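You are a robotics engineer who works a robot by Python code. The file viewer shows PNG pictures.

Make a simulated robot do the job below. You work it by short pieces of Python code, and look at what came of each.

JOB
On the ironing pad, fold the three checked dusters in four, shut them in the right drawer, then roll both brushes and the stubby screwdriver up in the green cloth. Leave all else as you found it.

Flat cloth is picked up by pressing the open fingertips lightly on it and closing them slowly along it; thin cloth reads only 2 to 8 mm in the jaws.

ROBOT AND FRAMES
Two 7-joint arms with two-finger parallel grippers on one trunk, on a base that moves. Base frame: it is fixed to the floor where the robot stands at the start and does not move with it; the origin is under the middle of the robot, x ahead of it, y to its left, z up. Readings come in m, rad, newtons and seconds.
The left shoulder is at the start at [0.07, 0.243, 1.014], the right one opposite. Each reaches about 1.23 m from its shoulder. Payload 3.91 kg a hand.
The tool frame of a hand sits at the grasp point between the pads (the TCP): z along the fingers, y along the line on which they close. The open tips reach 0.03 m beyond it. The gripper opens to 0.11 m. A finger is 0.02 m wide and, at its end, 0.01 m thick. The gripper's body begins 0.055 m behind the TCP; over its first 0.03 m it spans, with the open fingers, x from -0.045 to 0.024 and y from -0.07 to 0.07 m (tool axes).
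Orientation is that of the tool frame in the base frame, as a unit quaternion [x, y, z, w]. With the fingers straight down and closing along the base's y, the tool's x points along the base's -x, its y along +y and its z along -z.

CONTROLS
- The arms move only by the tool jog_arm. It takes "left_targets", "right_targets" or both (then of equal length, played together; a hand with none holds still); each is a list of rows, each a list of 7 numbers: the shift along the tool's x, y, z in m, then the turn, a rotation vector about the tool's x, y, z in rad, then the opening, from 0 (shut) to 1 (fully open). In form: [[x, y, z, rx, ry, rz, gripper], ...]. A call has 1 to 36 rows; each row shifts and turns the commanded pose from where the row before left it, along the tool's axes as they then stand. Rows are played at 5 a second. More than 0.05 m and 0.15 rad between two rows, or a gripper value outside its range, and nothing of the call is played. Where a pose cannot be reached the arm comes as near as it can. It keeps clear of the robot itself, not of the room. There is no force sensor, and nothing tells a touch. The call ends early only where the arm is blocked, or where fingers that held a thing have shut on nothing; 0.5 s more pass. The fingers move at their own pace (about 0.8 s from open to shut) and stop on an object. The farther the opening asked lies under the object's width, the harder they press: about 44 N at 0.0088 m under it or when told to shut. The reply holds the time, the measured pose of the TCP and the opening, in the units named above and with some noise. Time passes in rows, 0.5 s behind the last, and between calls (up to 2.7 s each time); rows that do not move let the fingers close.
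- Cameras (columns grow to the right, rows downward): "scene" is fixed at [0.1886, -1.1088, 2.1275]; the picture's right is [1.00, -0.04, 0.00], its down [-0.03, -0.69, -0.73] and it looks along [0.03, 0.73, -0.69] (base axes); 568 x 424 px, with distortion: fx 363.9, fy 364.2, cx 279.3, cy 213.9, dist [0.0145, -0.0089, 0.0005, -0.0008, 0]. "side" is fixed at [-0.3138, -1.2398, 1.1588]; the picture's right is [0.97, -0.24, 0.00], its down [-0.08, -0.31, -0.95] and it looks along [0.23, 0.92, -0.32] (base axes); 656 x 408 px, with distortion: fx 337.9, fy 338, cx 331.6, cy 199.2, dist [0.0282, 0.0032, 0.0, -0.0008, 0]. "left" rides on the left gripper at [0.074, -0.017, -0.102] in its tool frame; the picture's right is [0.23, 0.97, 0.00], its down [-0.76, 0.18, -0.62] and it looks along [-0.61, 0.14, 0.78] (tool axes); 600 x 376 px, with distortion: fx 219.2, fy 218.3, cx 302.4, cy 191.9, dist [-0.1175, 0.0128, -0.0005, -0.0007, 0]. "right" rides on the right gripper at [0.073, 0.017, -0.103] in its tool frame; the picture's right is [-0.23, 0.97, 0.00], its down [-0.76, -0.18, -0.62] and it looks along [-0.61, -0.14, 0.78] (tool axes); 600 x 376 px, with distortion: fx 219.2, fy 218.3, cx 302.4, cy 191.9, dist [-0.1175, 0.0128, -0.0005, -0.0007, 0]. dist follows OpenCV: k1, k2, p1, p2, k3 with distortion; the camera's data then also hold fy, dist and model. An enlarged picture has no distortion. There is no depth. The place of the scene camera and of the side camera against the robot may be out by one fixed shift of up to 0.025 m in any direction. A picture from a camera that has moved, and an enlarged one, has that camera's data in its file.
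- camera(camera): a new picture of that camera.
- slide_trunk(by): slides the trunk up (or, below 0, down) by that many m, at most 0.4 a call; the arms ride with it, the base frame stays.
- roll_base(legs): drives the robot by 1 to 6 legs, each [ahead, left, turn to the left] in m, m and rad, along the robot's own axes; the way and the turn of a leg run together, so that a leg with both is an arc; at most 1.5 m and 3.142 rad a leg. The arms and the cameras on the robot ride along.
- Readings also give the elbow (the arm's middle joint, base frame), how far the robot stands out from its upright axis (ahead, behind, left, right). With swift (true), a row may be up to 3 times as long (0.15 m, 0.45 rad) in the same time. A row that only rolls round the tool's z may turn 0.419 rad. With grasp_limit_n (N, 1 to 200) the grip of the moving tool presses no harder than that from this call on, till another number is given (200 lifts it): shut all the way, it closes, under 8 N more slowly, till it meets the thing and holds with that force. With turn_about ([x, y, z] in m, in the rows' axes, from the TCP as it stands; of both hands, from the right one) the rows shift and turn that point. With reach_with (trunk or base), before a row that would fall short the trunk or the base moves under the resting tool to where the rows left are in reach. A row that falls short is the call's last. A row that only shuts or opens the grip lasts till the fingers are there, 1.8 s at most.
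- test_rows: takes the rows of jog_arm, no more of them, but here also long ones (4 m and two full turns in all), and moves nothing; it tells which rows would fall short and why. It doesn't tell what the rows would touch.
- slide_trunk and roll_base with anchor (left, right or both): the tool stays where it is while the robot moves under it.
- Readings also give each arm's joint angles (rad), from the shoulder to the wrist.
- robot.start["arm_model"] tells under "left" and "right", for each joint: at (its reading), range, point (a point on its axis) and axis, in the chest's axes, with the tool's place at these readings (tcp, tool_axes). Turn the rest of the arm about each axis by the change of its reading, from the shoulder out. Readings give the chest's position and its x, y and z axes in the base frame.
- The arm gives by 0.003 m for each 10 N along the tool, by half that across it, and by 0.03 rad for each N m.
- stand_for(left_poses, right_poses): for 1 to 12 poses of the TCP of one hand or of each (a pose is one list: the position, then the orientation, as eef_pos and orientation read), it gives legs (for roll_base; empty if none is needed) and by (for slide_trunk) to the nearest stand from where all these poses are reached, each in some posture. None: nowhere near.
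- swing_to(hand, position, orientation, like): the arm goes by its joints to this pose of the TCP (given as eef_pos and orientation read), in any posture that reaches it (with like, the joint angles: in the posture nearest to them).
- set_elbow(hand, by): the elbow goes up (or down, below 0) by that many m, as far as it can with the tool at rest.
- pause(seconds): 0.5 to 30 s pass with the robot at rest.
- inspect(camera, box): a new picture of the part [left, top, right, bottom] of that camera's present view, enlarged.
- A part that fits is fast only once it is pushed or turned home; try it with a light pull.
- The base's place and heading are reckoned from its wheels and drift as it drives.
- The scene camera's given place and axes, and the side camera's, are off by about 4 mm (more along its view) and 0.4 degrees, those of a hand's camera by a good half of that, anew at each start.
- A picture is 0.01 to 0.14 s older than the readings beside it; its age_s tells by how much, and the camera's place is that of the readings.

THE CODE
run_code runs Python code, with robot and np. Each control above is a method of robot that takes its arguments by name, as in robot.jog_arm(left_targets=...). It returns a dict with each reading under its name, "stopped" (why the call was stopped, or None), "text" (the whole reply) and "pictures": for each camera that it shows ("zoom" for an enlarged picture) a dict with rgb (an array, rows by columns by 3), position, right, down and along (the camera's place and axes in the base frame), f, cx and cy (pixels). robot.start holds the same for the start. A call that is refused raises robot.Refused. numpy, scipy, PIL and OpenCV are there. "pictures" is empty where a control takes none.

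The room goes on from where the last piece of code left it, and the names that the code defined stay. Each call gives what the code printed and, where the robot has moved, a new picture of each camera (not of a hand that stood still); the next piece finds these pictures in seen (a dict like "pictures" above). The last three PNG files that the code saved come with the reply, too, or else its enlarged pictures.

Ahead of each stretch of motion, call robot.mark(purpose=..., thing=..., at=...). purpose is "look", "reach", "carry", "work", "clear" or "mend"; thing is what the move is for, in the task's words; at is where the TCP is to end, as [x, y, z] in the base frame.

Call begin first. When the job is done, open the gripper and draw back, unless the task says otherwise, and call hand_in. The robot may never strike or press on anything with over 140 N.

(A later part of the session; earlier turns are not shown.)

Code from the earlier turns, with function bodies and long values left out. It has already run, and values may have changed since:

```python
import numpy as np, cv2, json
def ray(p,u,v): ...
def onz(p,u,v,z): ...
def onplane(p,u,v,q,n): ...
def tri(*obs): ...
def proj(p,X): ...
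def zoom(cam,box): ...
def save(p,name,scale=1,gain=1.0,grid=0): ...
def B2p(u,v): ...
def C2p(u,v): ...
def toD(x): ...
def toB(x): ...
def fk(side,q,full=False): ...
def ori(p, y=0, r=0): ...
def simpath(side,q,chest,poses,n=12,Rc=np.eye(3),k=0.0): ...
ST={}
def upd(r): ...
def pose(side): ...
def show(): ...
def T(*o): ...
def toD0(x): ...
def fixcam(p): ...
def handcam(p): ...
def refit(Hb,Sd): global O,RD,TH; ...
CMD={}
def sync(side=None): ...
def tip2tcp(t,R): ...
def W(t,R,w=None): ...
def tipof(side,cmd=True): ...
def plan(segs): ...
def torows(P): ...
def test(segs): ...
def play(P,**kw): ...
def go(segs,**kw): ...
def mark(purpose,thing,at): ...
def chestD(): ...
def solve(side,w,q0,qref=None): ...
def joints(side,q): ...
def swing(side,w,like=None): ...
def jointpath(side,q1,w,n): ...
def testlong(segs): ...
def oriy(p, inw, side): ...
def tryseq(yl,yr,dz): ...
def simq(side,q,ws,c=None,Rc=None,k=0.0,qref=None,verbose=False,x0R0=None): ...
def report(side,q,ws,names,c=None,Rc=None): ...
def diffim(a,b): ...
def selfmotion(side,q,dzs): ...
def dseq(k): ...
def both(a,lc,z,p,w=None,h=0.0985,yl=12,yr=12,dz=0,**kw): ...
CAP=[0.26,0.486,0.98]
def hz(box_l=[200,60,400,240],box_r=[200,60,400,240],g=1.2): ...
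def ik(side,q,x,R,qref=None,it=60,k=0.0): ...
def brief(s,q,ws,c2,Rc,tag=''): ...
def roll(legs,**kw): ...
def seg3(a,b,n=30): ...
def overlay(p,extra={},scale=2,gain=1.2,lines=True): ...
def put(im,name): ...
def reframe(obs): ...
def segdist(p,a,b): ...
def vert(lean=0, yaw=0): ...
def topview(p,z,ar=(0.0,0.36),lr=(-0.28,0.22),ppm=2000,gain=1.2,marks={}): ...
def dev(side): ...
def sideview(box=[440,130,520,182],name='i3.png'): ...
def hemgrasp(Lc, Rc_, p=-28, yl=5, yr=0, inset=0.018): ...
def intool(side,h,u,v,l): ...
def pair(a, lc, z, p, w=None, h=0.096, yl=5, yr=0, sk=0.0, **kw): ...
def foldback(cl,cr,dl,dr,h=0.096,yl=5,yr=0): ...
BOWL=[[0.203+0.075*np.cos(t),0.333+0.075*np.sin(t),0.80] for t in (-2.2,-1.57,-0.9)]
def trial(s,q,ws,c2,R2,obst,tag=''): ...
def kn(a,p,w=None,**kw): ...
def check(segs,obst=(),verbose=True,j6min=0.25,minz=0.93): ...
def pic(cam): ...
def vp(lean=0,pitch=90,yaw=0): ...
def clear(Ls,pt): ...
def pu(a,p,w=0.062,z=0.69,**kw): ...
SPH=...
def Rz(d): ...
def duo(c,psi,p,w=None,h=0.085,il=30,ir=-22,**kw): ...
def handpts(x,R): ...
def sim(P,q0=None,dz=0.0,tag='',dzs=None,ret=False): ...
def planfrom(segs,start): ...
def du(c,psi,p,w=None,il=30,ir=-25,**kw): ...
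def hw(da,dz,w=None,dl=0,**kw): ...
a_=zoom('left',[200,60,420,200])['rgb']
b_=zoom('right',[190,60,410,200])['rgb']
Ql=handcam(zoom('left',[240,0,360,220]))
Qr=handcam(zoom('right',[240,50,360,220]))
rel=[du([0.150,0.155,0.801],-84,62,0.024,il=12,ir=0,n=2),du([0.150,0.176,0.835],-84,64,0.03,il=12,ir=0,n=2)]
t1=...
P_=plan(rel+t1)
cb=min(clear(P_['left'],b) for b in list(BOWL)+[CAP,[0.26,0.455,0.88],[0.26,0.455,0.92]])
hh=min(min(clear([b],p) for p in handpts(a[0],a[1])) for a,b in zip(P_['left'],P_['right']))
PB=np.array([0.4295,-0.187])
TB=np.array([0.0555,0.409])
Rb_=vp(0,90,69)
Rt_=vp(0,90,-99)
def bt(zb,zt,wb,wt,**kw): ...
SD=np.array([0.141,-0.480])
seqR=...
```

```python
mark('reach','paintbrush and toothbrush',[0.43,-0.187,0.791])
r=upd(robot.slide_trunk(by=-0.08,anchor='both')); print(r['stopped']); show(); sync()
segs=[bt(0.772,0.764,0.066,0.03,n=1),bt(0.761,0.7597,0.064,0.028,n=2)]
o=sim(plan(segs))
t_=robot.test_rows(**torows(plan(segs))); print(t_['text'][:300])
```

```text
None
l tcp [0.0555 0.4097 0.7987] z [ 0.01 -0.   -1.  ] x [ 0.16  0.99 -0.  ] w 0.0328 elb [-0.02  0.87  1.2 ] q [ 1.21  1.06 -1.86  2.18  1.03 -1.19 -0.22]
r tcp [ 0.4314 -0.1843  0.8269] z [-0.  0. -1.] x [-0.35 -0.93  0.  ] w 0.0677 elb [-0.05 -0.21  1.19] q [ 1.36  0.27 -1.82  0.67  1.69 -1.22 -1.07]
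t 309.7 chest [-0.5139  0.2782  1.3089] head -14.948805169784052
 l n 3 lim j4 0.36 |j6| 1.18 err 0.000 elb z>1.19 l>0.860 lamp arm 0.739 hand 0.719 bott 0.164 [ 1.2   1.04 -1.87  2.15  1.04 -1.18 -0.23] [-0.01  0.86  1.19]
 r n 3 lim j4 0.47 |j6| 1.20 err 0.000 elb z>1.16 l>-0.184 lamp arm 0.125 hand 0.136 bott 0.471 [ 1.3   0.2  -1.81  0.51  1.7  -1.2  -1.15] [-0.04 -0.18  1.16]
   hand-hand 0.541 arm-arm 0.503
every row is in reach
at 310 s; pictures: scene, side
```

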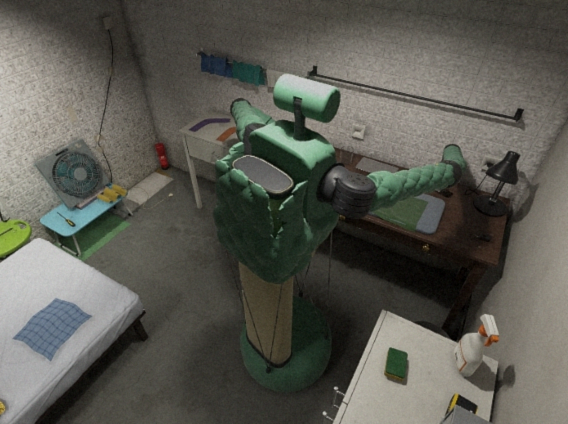

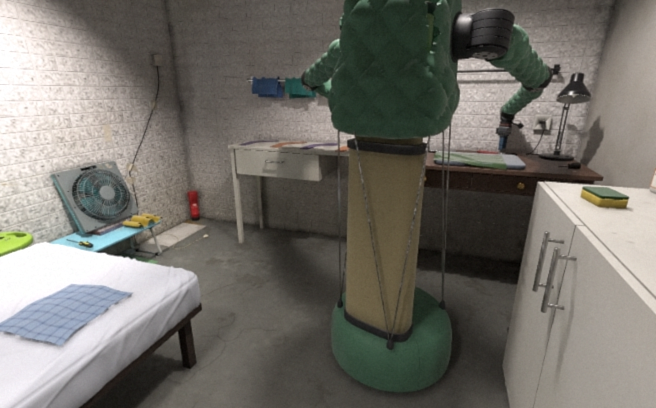

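```python
go(segs); print(dev('left'),dev('right'))
mark('work','paintbrush and toothbrush',[0.43,-0.187,0.791])
go([bt(0.761,0.7597,0.0,0.0,n=1)],grasp_limit_n=15); show()
a_=zoom('left',[200,20,420,200])['rgb']; b_=zoom('right',[190,20,410,200])['rgb']
put(np.vstack([a_,np.clip(b_*1.6,0,255).astype(np.uint8)]),'a.png')
```

```text
[ 0.0004 -0.0003 -0.0003] [ 0.0001 -0.      0.0002]
l tcp [0.0558 0.409  0.7893] z [-0.01 -0.   -1.  ] x [ 0.16  0.99 -0.  ] w 0.0128 elb [-0.02  0.86  1.19] q [ 1.2   1.05 -1.86  2.16  1.03 -1.18 -0.22]
r tcp [ 0.4295 -0.1874  0.7912] z [ 0. -0. -1.] x [-0.36 -0.93  0.  ] w 0.0505 elb [-0.05 -0.2   1.17] q [ 1.32  0.25 -1.8   0.6   1.66 -1.19 -1.1 ]
t 312.7 chest [-0.5139  0.2782  1.3089] head -14.948805169784052
at 313 s; pictures: scene, right, left, side, a.png
```

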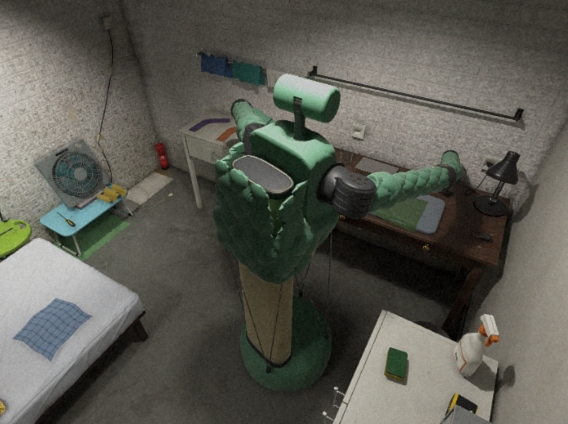

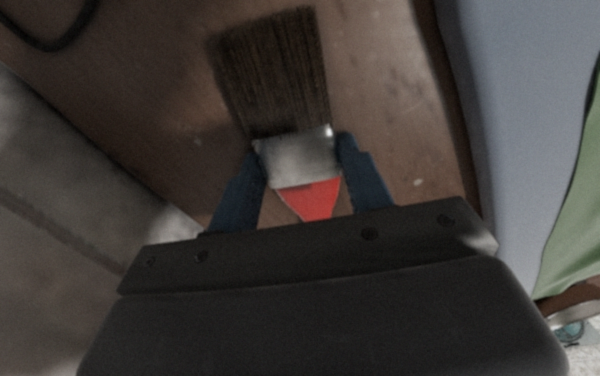

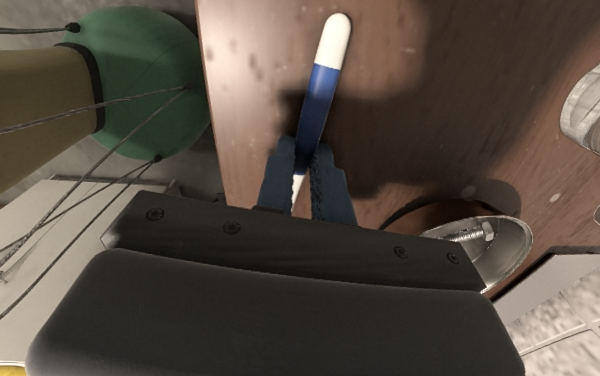

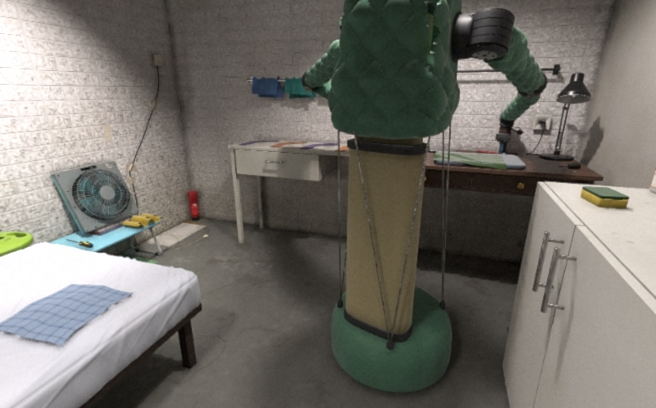

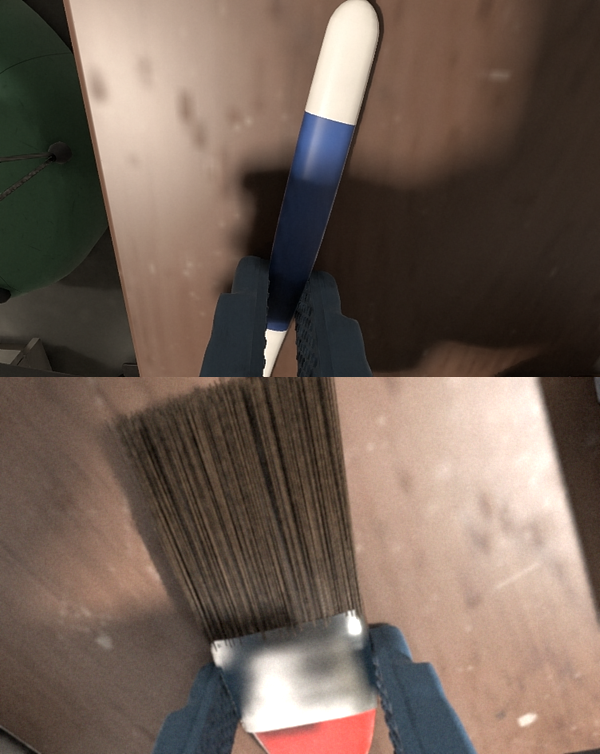

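```python
Rp_=vp(0,90,182)
u1=[bt(0.80,0.80,0,0,n=2),dict(right=W([0.40,-0.17,0.845],vp(0,90,78)),left=W([0.05,0.385,0.85],vp(0,90,-92))),
    dict(right=W([0.20,-0.05,0.84],vp(0,90,170)),left=W([0.07,0.24,0.87],vp(0,90,-12))),dict(right=W([0.168,-0.031,0.812],Rp_),left=W([0.09,0.20,0.87],vp(0,90,2)),n=2)]
o=sim(plan(u1))
mark('carry','paintbrush',[0.168,-0.031,0.82]); go(u1); show()
pr=pic('right'); put(topview(pr,0.785,ar=(0.0,0.34),lr=(-0.24,0.14),ppm=2000,gain=1.4),'a.png')
Zc=zoom('scene',[350,180,460,250]); put(np.clip(Zc['rgb']*1.5,0,255).astype(np.uint8),'b.png')
Zs=zoom('side',[450,135,530,178]); put(np.clip(Zs['rgb']*1.3,0,255).astype(np.uint8),'c.png')
```

```text
l n 18 lim j4 0.26 |j6| 1.20 err 0.000 elb z>1.14 l>0.698 lamp arm 0.519 hand 0.500 bott 0.167 [ 1.18  0.69 -1.56  2.04  1.19 -1.5   1.66] [0.08 0.7  1.14]
 r n 18 lim j4 0.53 |j6| 1.14 err 0.000 elb z>1.17 l>-0.360 lamp arm 0.101 hand 0.148 bott 0.402 [ 1.46  0.6  -1.95  1.7   1.41 -1.14 -2.28] [-0.14 -0.36  1.24]
   hand-hand 0.094 arm-arm 0.151
l tcp [0.0913 0.1995 0.8981] z [-0.  0. -1.] x [-1.   -0.04  0.  ] w 0.0128 elb [0.08 0.7  1.14] q [ 1.19  0.7  -1.56  2.06  1.19 -1.5   1.67]
r tcp [ 0.168  -0.0307  0.8399] z [ 0. -0. -1.] x [1.   0.03 0.  ] w 0.0505 elb [-0.15 -0.36  1.25] q [ 1.48  0.61 -1.97  1.73  1.4  -1.13 -2.26]
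t 317.3 chest [-0.5146  0.2755  1.3066] head -14.948805169784052
at 317 s; pictures: scene, right, left, side, a.png, b.png, c.png
```

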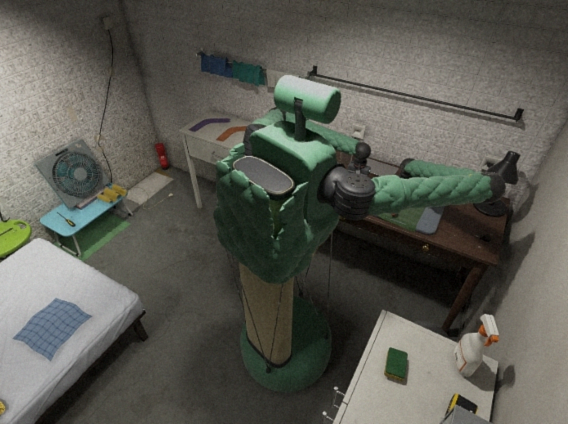

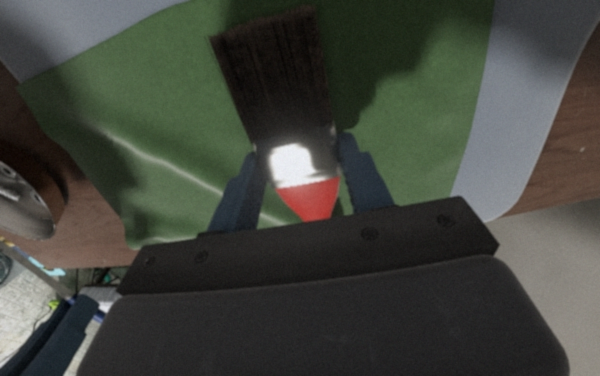

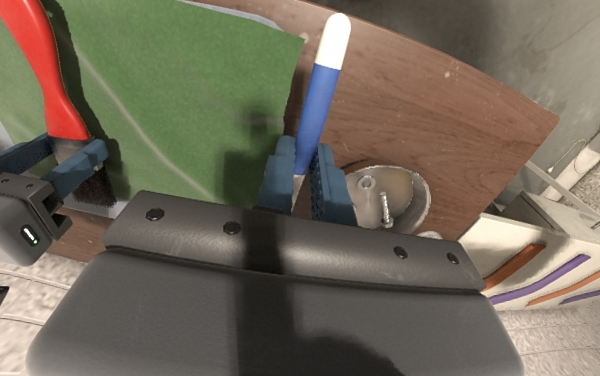

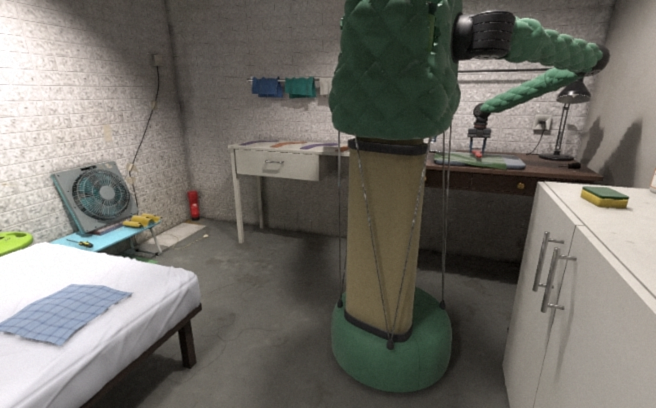

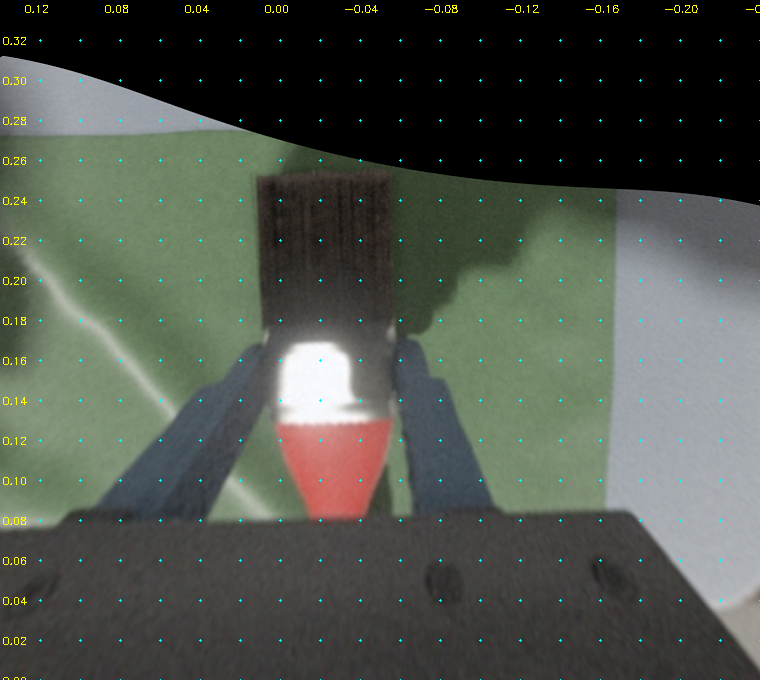

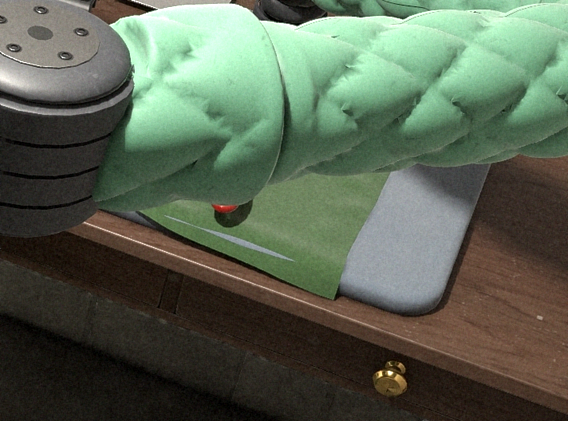

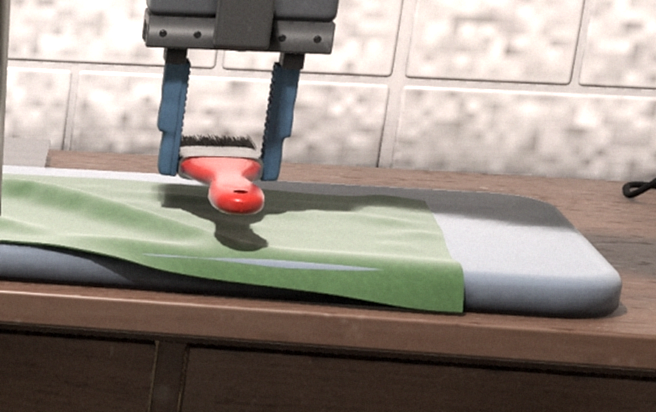

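```python
go([dict(right=W([0.169,-0.031,0.794],Rp_),n=1),dict(right=W([0.169,-0.031,0.7892],Rp_),n=1)]); print(dev('right'))
mark('clear','paintbrush',[0.165,-0.05,0.87])
u2=[dict(right=W([0.169,-0.031,0.7897],Rp_,0.068),n=2),dict(right=W([0.165,-0.045,0.835],vp(0,90,176),0.068),n=2)]
go(u2)
SD=np.array([0.143,-0.484]); Rs=vp(-28,100,102)
u3=[dict(right=W([0.13,-0.25,0.84],vp(-16,94,130),0.065)),dict(right=W([0.125,-0.42,0.825],vp(-28,100,104),0.062)),dict(right=W([SD[0]-0.012,SD[1]+0.008,0.808],Rs,0.062))]
u4=[dict(right=W([SD[0]+0.003,SD[1],0.770],Rs,0.062))]
o=sim(plan(u3+u4)); P_=plan(u3+u4); print('wall',min(handpts(w[0],w[1])[:,1].min() for w in P_['right']),'desk',min(handpts(w[0],w[1])[:,2].min() for w in P_['right']))
Zs=zoom('side',[450,135,530,178]); put(np.clip(Zs['rgb']*1.3,0,255).astype(np.uint8),'c.png')
```

```text
[ 0.0006  0.0002 -0.002 ]
 r n 14 lim j3 0.62 |j6| 0.54 err 0.000 elb z>1.22 l>-0.503 lamp arm 0.072 hand 0.036 bott 0.174 [ 1.3   1.11 -1.87  1.47  1.21 -0.54 -1.38] [-0.39 -0.49  1.22]
wall -0.5750689361522316 desk 0.8041478487544264
at 320 s; pictures: scene, right, side, c.png
```

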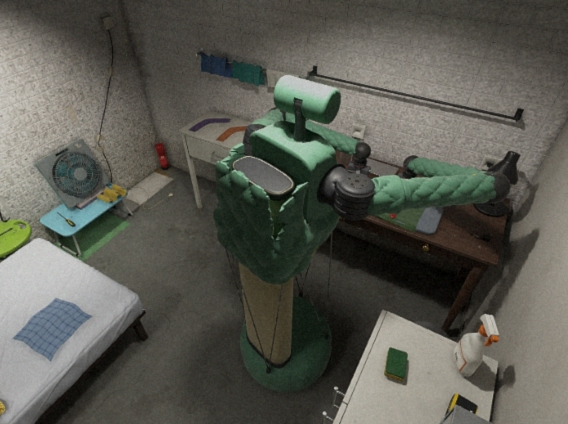

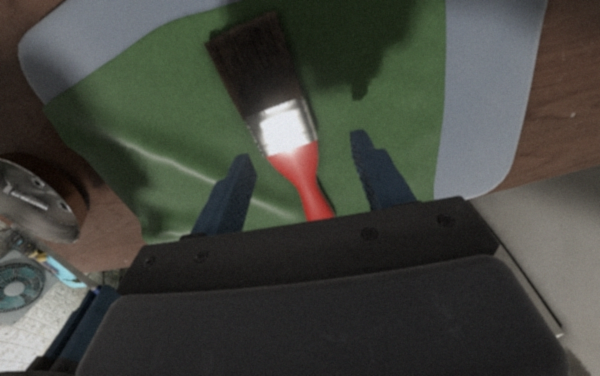

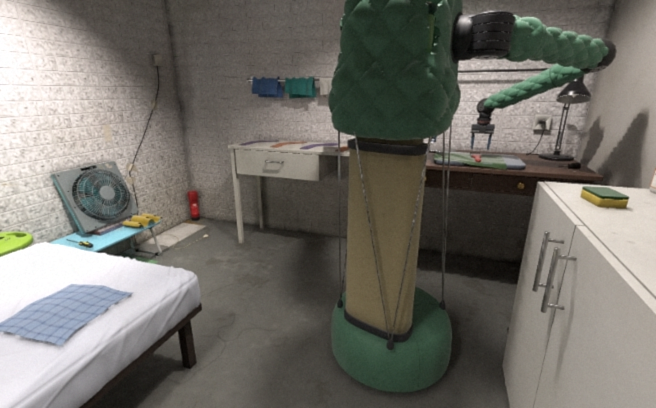

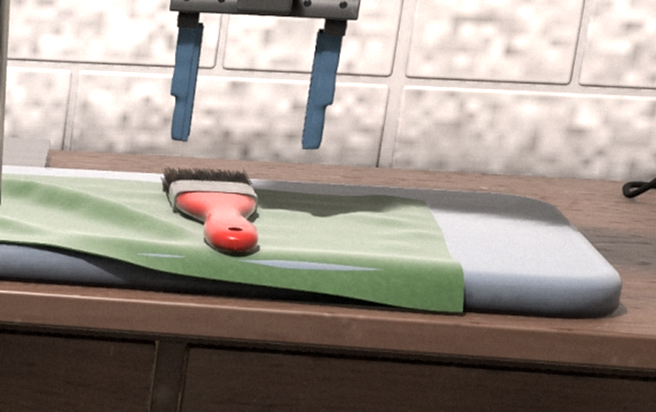

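```python
Rs=vp(-18,98,102)
u3=[dict(right=W([0.12,-0.25,0.84],vp(-16,94,130),0.06)),dict(right=W([0.11,-0.41,0.82],vp(-24,99,104),0.056)),dict(right=W([SD[0]-0.014,SD[1]+0.008,0.806],vp(-22,99,102),0.056))]
u4=[dict(right=W([SD[0]+0.002,SD[1],0.772],Rs,0.054))]
o=sim(plan(u3+u4)); P_=plan(u3+u4); print('wall',min(handpts(w[0],w[1])[:,1].min() for w in P_['right']))
lh=min(clear(P_['right'],s_)-r for s_,r in SPH)
if lh>0.012:
    mark('reach','stubby screwdriver',[0.135,-0.48,0.80]); go(u3); show()
    Sr=handcam(zoom('right',[200,40,420,220])); put(np.clip(Sr['rgb']*1.8,0,255).astype(np.uint8),'a.png')
    put(topview(Sr,0.7755,ar=(0.08,0.20),lr=(-0.54,-0.38),ppm=4000,gain=1.9),'b.png')
    Zs=zoom('side',[520,70,610,180]); put(np.clip(Zs['rgb']*1.3,0,255).astype(np.uint8),'c.png')
```

```text
r n 14 lim j3 0.62 |j6| 0.71 err 0.000 elb z>1.23 l>-0.503 lamp arm 0.059 hand 0.042 bott 0.177 [ 1.34  1.06 -1.88  1.42  1.36 -0.73 -1.52] [-0.36 -0.49  1.23]
wall -0.5754513808106152
l tcp [0.091  0.198  0.8988] z [-0.  0. -1.] x [-1.   -0.04  0.  ] w 0.0128 elb [0.08 0.7  1.14] q [ 1.19  0.7  -1.56  2.06  1.19 -1.5   1.66]
r tcp [ 0.1183 -0.4731  0.8319] z [ 0.4  -0.08 -0.91] x [ 0.15 -0.98  0.15] w 0.0573 elb [-0.41 -0.5   1.25] q [ 1.36  1.15 -1.86  1.56  1.24 -0.71 -1.41]
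t 323.3 chest [-0.5169  0.2729  1.3076] head -14.948805169784052
at 323 s; pictures: scene, right, side, a.png, b.png, c.png
```

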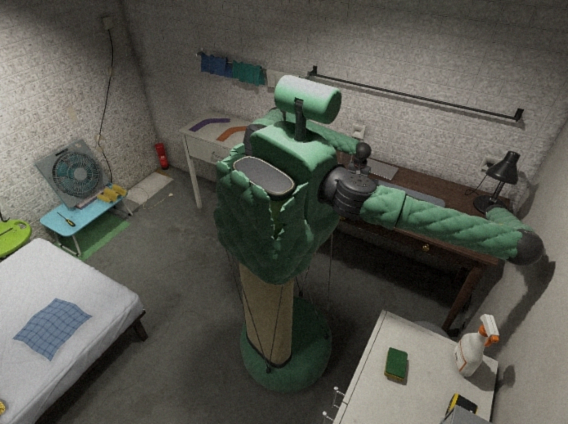

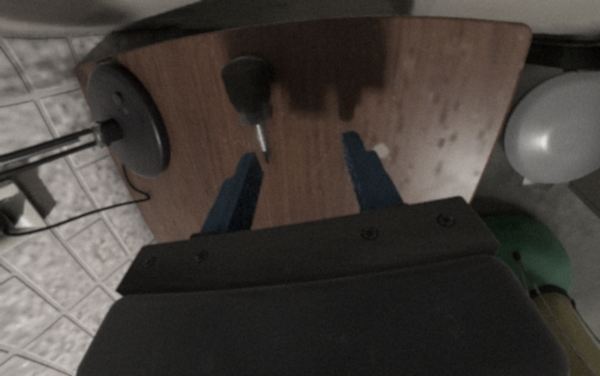

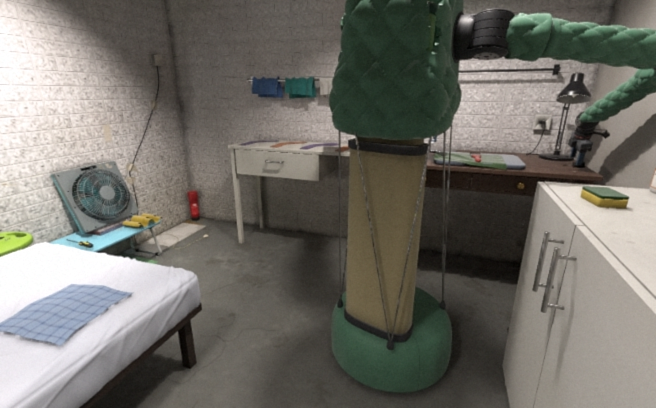

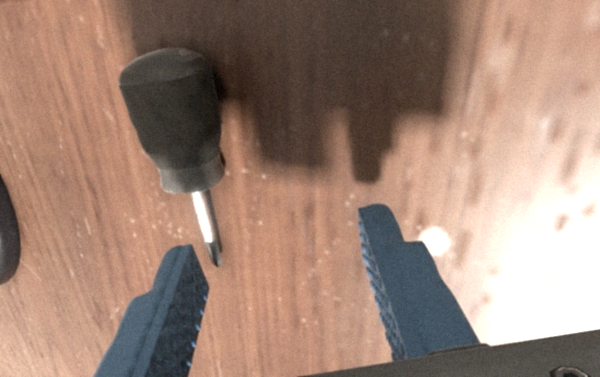

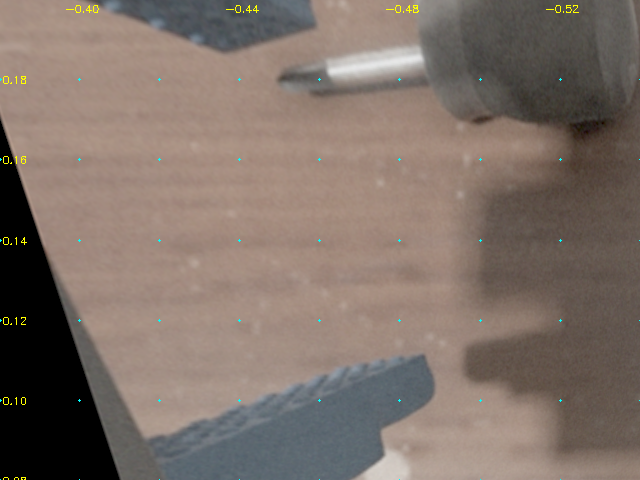

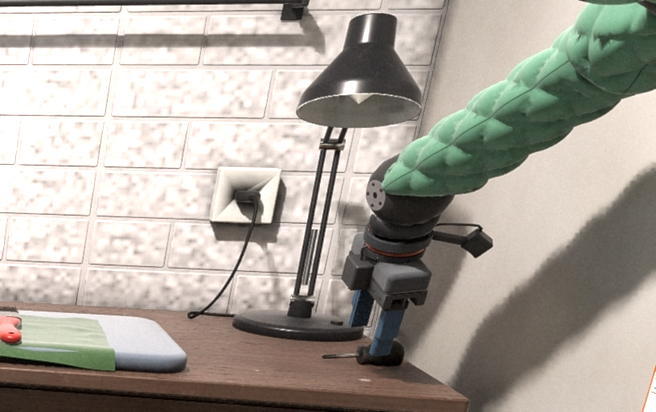

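```python
Zs=zoom('side',[550,150,600,180]); put(np.clip(Zs['rgb']*1.4,0,255).astype(np.uint8),'a.png'); fs=fixcam(Zs)
put(np.vstack([topview(Ql,0.7755,ar=(0.05,0.25),lr=(-0.60,-0.36),ppm=2500,gain=1.4),topview(Sr,0.7755,ar=(0.05,0.25),lr=(-0.60,-0.36),ppm=2500,gain=1.9)]),'b.png')
print('old tip',tri((Ql,433,168),(Qr,156,161)),'old butt',tri((Ql,498,176),(Qr,80,185)))
print(proj(fs,np.array([0.133,-0.409,0.77])),proj(fs,np.array([0.18,-0.45,0.7755])))
print(ST['right_elbow'])
```

```text
old tip (array([ 0.1379, -0.4143,  0.7586]), [0.0022, 0.0022]) old butt (array([ 0.1473, -0.5224,  0.7517]), [0.0038, 0.0038])
[[112.0527 214.2623]] [[202.4584 181.5578]]
[0.964, -0.384, 1.246]
at 323 s; pictures: a.png, b.png
```

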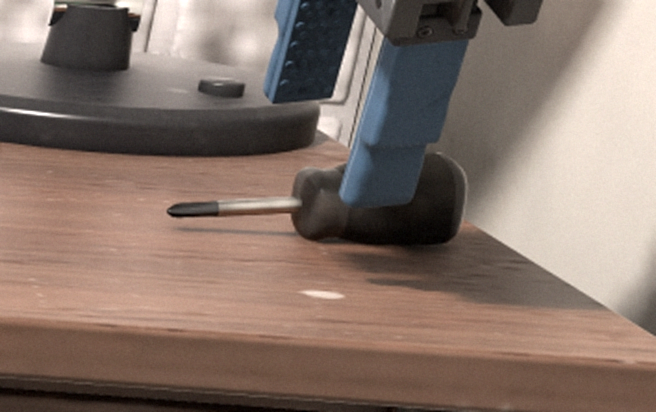

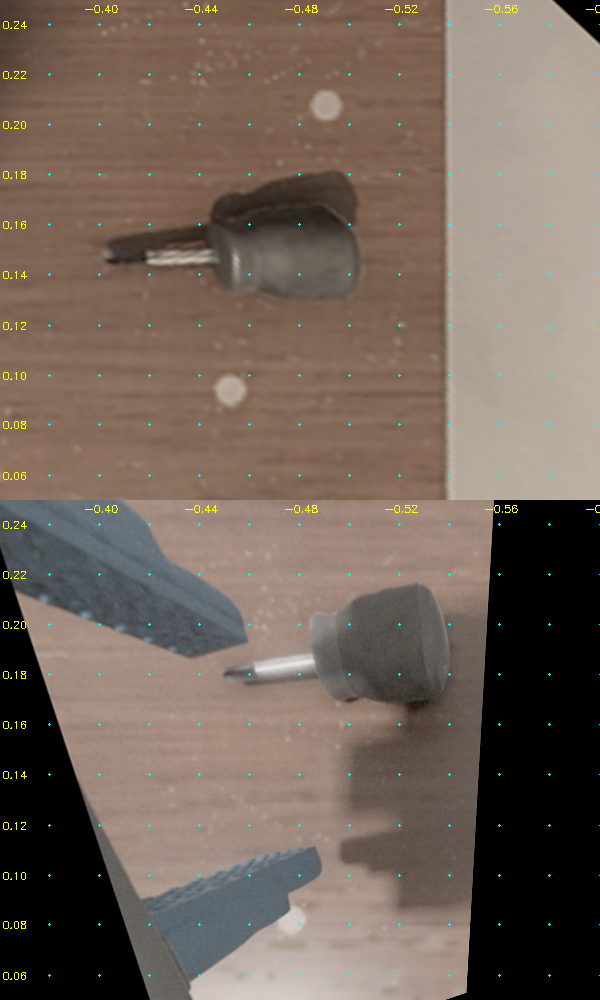

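```python
Sr2=handcam(zoom('right',[200,40,420,220]))
print(np.abs(Sr2['rgb'].astype(float)-Sr['rgb']).mean())
tp=tri((fs,168,210),(Sr,217,267)); nk=tri((fs,299,205),(Sr,201,191)); print(tp,nk)
for z in (0.772,0.776,0.78):
    print(z,'tip',onz(Sr,217,267,z),'neck',onz(Sr,201,191,z),'butt',onz(Sr,163,62,z),'sides',onz(Sr,121,88,z),onz(Sr,213,75,z))
```

```text
4.847773356911288
(array([ 0.188 , -0.4423,  0.7627]), [0.0008, 0.0008]) (array([ 0.1875, -0.4845,  0.7678]), [0.0011, 0.0011])
0.772 tip [ 0.1823 -0.4469  0.772 ] neck [ 0.1854 -0.4849  0.772 ] butt [ 0.1947 -0.535   0.772 ] sides [ 0.2191 -0.5259  0.772 ] [ 0.1722 -0.5304  0.772 ]
0.776 tip [ 0.1795 -0.4493  0.776 ] neck [ 0.1825 -0.4863  0.776 ] butt [ 0.1916 -0.5351  0.776 ] sides [ 0.2154 -0.5263  0.776 ] [ 0.1697 -0.5307  0.776 ]
0.78 tip [ 0.1767 -0.4517  0.78  ] neck [ 0.1797 -0.4877  0.78  ] butt [ 0.1886 -0.5353  0.78  ] sides [ 0.2117 -0.5266  0.78  ] [ 0.1672 -0.5309  0.78  ]
at 323 s; pictures: 467_zoom.png
```

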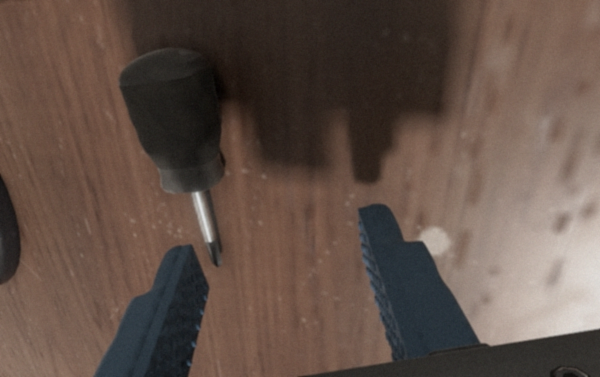

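```python
SD=np.array([0.191,-0.516]); Rs=vp(-14,114,93)
u5=[dict(right=W([0.155,-0.49,0.822],vp(-18,108,97),0.06),n=2),dict(right=W([SD[0]-0.008,SD[1]+0.012,0.806],Rs,0.06),n=3)]
u6=[dict(right=W([SD[0]+0.001,SD[1],0.7705],Rs,0.058),n=3)]
o=sim(plan(u5+u6)); P_=plan(u5+u6); print('wall',min(handpts(w[0],w[1])[:,1].min() for w in P_['right']))
lh=min(clear(P_['right'],s_)-r for s_,r in SPH)
if lh>0.015:
    mark('reach','stubby screwdriver',[0.185,-0.504,0.797]); go(u5); show()
    Sr=handcam(zoom('right',[200,40,420,220])); 
    put(topview(Sr,0.7735,ar=(0.13,0.25),lr=(-0.57,-0.41),ppm=4000,gain=1.9),'b.png')
    Zs=zoom('side',[550,145,610,183]); put(np.clip(Zs['rgb']*1.4,0,255).astype(np.uint8),'c.png')
```

```text
r n 8 lim j3 0.67 |j6| 0.75 err 0.000 elb z>1.22 l>-0.497 lamp arm 0.001 hand 0.005 bott 0.204 [ 1.34  0.92 -1.9   1.31  1.   -0.93 -1.1 ] [-0.29 -0.46  1.22]
wall -0.5607113224077401
at 323 s; pictures: none, as the robot has not moved
```

```python
SPH0=list(SPH)
ring=[([0.20+0.069*np.cos(t),-0.433+0.071*np.sin(t),1.090-0.02*np.cos(t)],0.006) for t in np.linspace(0,2*np.pi,16,endpoint=False)]
SPH=ring+[([0.208,-0.434,1.125],0.052),([0.225,-0.435,1.18],0.04)]+SPH0[2:]
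o=sim(plan(u5+u6)); lh=min(clear(P_['right'],s_)-r for s_,r in SPH)
if lh>0.025:
    mark('reach','stubby screwdriver',[0.185,-0.504,0.797]); go(u5); show()
    Sr=handcam(zoom('right',[200,40,420,220])); 
    put(topview(Sr,0.7735,ar=(0.13,0.25),lr=(-0.57,-0.41),ppm=4000,gain=1.9),'b.png')
    Zs=zoom('side',[540,90,610,183]); put(np.clip(Zs['rgb']*1.4,0,255).astype(np.uint8),'c.png')
```

```text
r n 8 lim j3 0.67 |j6| 0.75 err 0.000 elb z>1.22 l>-0.497 lamp arm 0.042 hand 0.049 bott 0.204 [ 1.34  0.92 -1.9   1.31  1.   -0.93 -1.1 ] [-0.29 -0.46  1.22]
l tcp [0.0906 0.198  0.8992] z [-0.  0. -1.] x [-1.   -0.04  0.  ] w 0.0128 elb [0.08 0.7  1.14] q [ 1.19  0.7  -1.56  2.06  1.19 -1.5   1.66]
r tcp [ 0.1756 -0.4912  0.8317] z [ 0.25 -0.4  -0.88] x [-0.05 -0.92  0.4 ] w 0.0603 elb [-0.32 -0.47  1.24] q [ 1.4   0.98 -1.9   1.44  0.97 -0.99 -1.06]
t 324.9 chest [-0.5164  0.2733  1.307 ] head -14.948805169784052
at 325 s; pictures: scene, right, side, b.png, c.png
```

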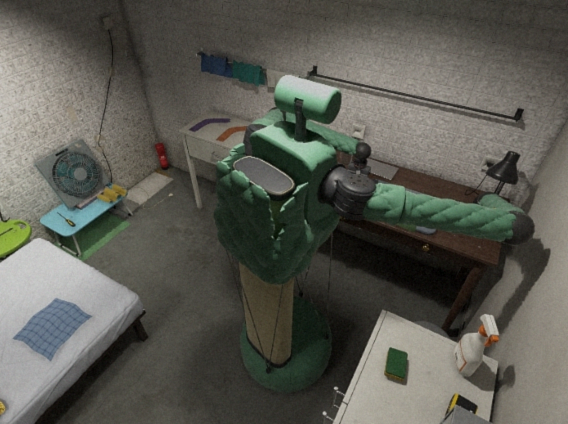

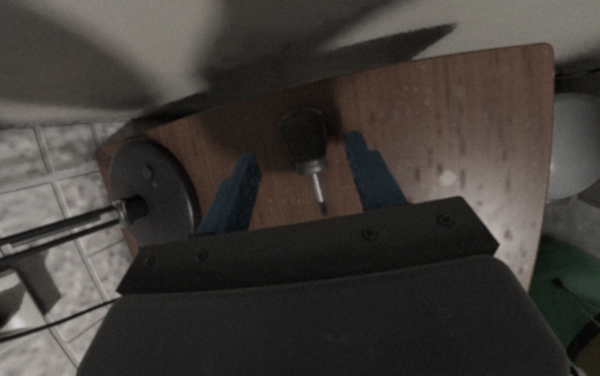

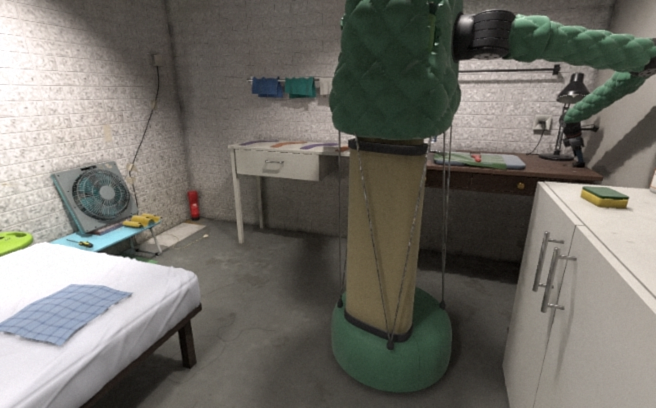

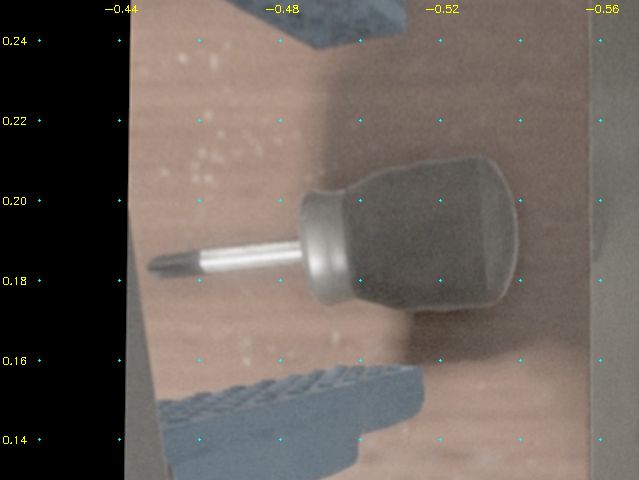

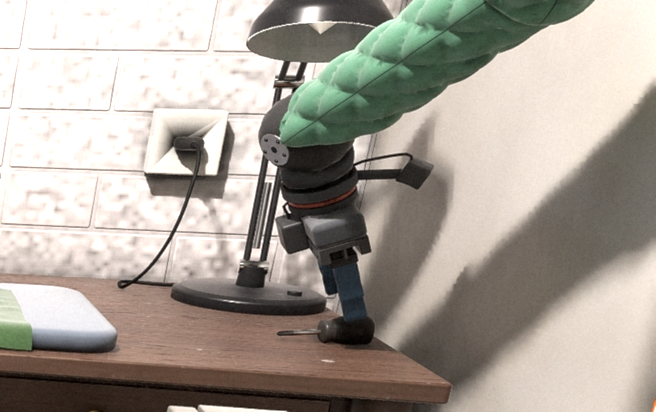

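```python
Rs=vp(-10,113,95)
u6=[dict(right=W([0.1915,-0.521,0.769],Rs,0.056),n=3)]
o=sim(plan(u6)); go(u6); print(dev('right'))
mark('work','stubby screwdriver',[0.186,-0.509,0.796])
go([dict(right=W([0.1915,-0.521,0.769],Rs,0.0),n=1)],grasp_limit_n=15); show()
Zs=zoom('side',[550,145,610,183]); put(np.clip(Zs['rgb']*1.4,0,255).astype(np.uint8),'c.png')
pl=pic('left')
```

```text
r n 3 lim j3 0.65 |j6| 0.95 err 0.000 elb z>1.22 l>-0.467 lamp arm 0.047 hand 0.055 bott 0.269 [ 1.36  0.91 -1.92  1.27  1.08 -0.95 -1.21] [-0.28 -0.46  1.22]
[0.0004 0.0017 0.001 ]
l tcp [0.0911 0.1981 0.899 ] z [-0.  0. -1.] x [-1.   -0.04  0.  ] w 0.0128 elb [0.08 0.7  1.14] q [ 1.19  0.7  -1.56  2.06  1.19 -1.5   1.66]
r tcp [ 0.1866 -0.509   0.7955] z [ 0.2  -0.38 -0.91] x [ 0.01 -0.92  0.39] w 0.0343 elb [-0.3  -0.46  1.22] q [ 1.36  0.92 -1.9   1.31  1.06 -0.96 -1.2 ]
t 328.2 chest [-0.5159  0.2732  1.307 ] head -14.948805169784052
at 328 s; pictures: scene, right, side, c.png
```

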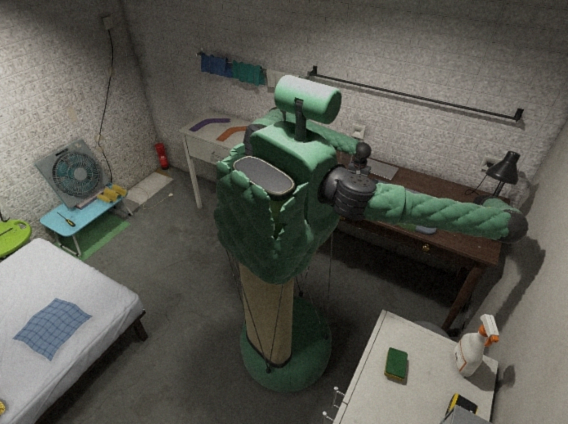

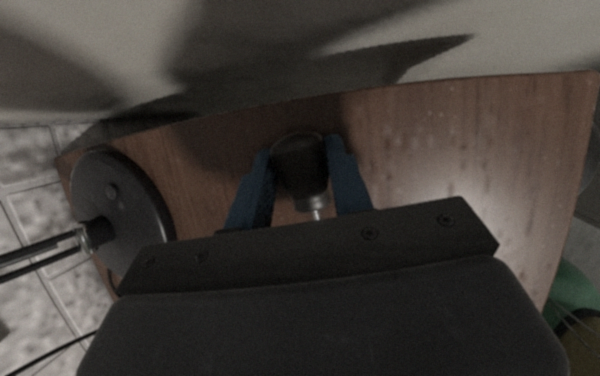

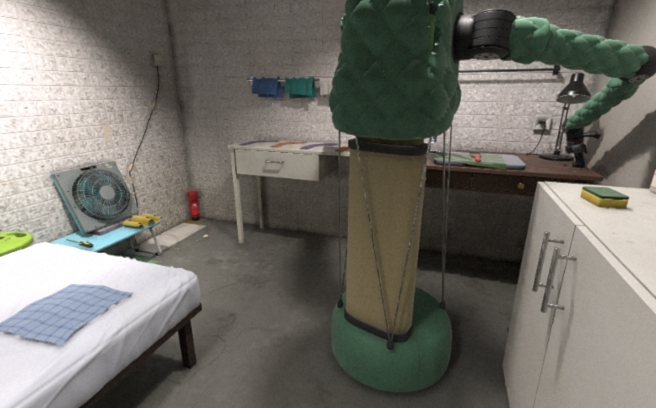

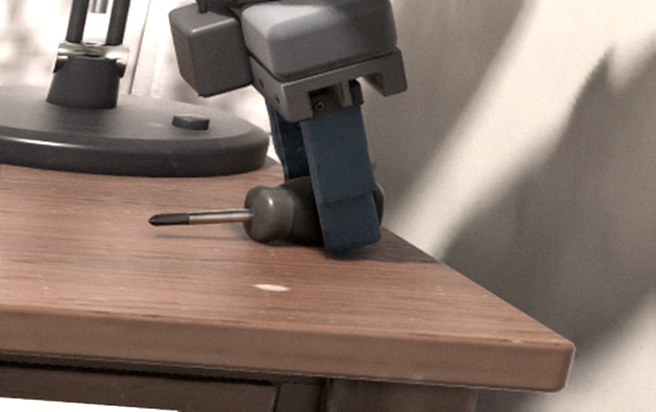

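```python
Rq=vp(-17,112,2)
u7=[dict(right=W([0.185,-0.505,0.805],Rs),n=2),dict(right=W([0.15,-0.40,0.85],vp(-12,110,82)),v=0.035),dict(right=W([0.07,-0.10,0.865],vp(-15,112,15)),v=0.038),dict(right=W([0.048,-0.003,0.835],Rq),v=0.03)]
u8=[dict(right=W([0.046,-0.003,0.80],Rq))]
P_=plan(u7+u8); P_['left']=[CMD['left']]*len(P_['right']); o=sim(P_)
mark('carry','stubby screwdriver',[0.057,0.005,0.826]); go(u7); show()
Sr=handcam(zoom('right',[170,20,450,220]))
put(topview(Sr,0.793,ar=(-0.02,0.18),lr=(-0.12,0.08),ppm=3500,gain=1.5),'a.png')
pl=pic('left'); put(topview(pl,0.793,ar=(-0.02,0.28),lr=(-0.12,0.2),ppm=2400,gain=1.3),'b.png')
Zs=zoom('side',[460,140,510,172]); put(np.clip(Zs['rgb']*1.3,0,255).astype(np.uint8),'c.png')
```

```text
r n 20 lim j6 0.20 |j6| 0.99 err 0.000 elb z>1.13 l>-0.476 lamp arm 0.022 hand 0.027 bott 0.265 [ 1.21  0.55 -1.71  1.77  1.36 -1.77  1.05] [-0.15 -0.33  1.13]
 l n 20 lim j4 0.47 |j6| 1.49 err 0.000 elb z>1.14 l>0.698 lamp arm 0.517 hand 0.496 bott 0.175 [ 1.18  0.7  -1.56  2.04  1.2  -1.49  1.65] [0.08 0.7  1.14]
   hand-hand 0.023 arm-arm 0.058
right off [-0.0001  0.0007 -0.0033] [-0.0037 -0.0085  0.0043]
l tcp [0.0915 0.1995 0.8988] z [-0.  0. -1.] x [-1.   -0.04  0.  ] w 0.0128 elb [0.08 0.7  1.14] q [ 1.19  0.7  -1.56  2.06  1.19 -1.5   1.67]
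r tcp [0.0588 0.0063 0.8583] z [-0.36 -0.29 -0.89] x [-0.93  0.07  0.35] w 0.0342 elb [-0.15 -0.34  1.17] q [ 1.3   0.56 -1.76  1.83  1.42 -1.75  1.08]
t 333.2 chest [-0.5148  0.2763  1.3071] head -14.948805169784052
at 333 s; pictures: scene, right, side, a.png, b.png, c.png
```

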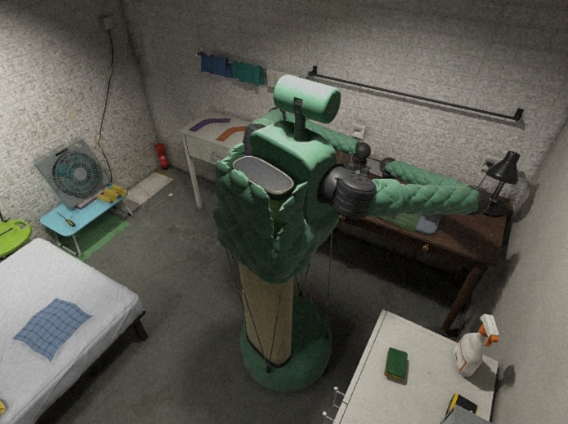

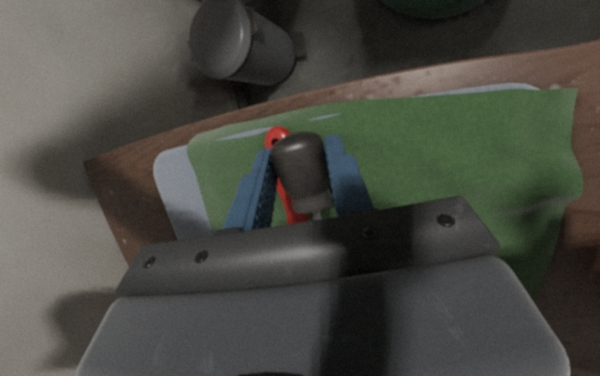

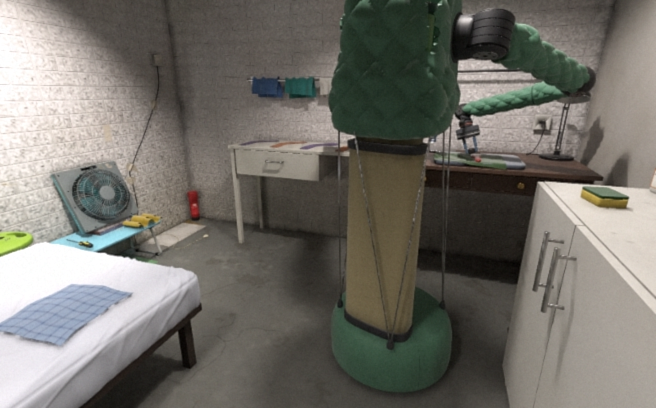

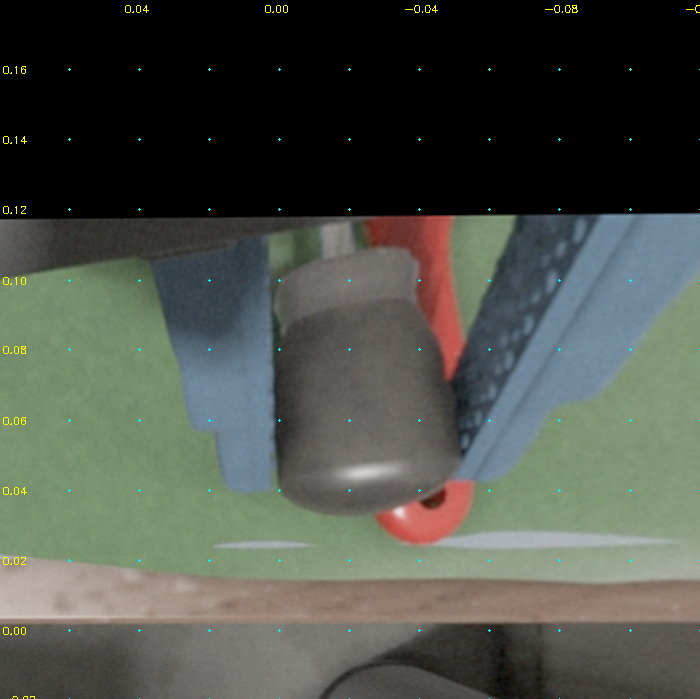

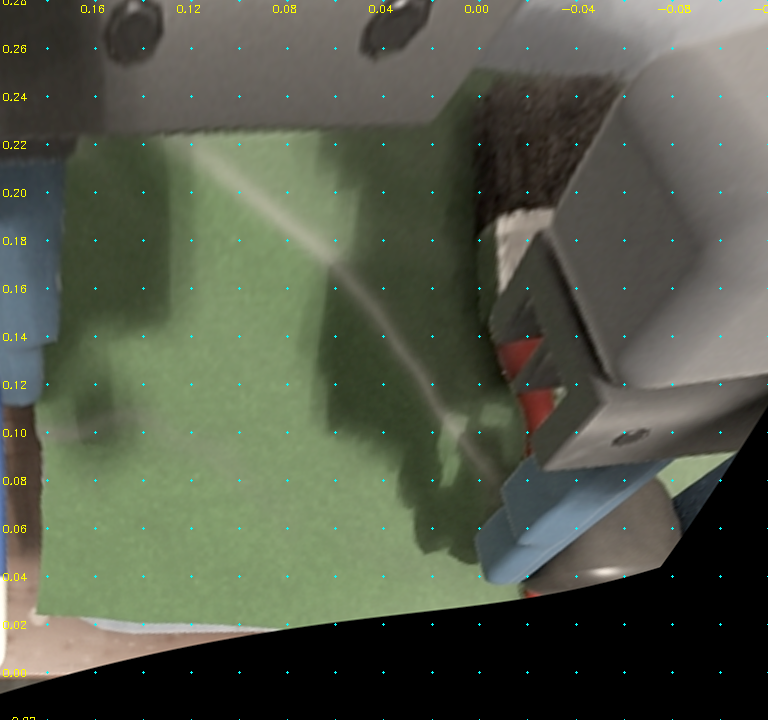

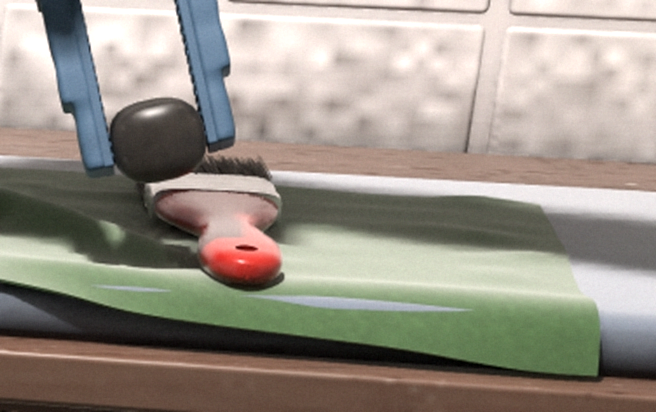

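```python
Rq=vp(-15,112,3)
go([dict(right=W([0.046,-0.006,0.812],Rq),n=2),dict(right=W([0.046,-0.006,0.8005],Rq),n=2)]); print(dev('right'))
Zs=zoom('side',[460,140,510,172]); put(np.clip(Zs['rgb']*1.3,0,255).astype(np.uint8),'a.png')
mark('clear','stubby screwdriver',[0.06,-0.01,0.88])
go([dict(right=W([0.046,-0.006,0.8012],Rq,0.046),n=2),dict(right=W([0.056,0.001,0.845],Rq,0.046),n=2)]); show()
Zs=zoom('side',[460,140,510,172]); put(np.clip(Zs['rgb']*1.3,0,255).astype(np.uint8),'b.png')
Sr=handcam(zoom('right',[170,20,450,220]))
put(topview(Sr,0.797,ar=(-0.02,0.18),lr=(-0.12,0.08),ppm=3500,gain=1.5),'c.png')
```

```text
right off [ 0.0008  0.0007 -0.0032] [-0.0039 -0.0018  0.0018]
[ 0.0008  0.0007 -0.0032]
right off [ 0.0001  0.0015 -0.0036] [-0.0039 -0.0018  0.0018]
l tcp [0.0913 0.1996 0.8988] z [-0.  0. -1.] x [-1.   -0.04  0.  ] w 0.0128 elb [0.08 0.7  1.14] q [ 1.19  0.7  -1.56  2.06  1.19 -1.5   1.67]
r tcp [0.0669 0.0103 0.8683] z [-0.36 -0.26 -0.9 ] x [-0.93  0.05  0.36] w 0.0462 elb [-0.14 -0.34  1.18] q [ 1.31  0.56 -1.74  1.82  1.44 -1.74  1.04]
t 335.7 chest [-0.5151  0.2767  1.3071] head -14.948805169784052
at 336 s; pictures: scene, right, side, a.png, b.png, c.png
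```

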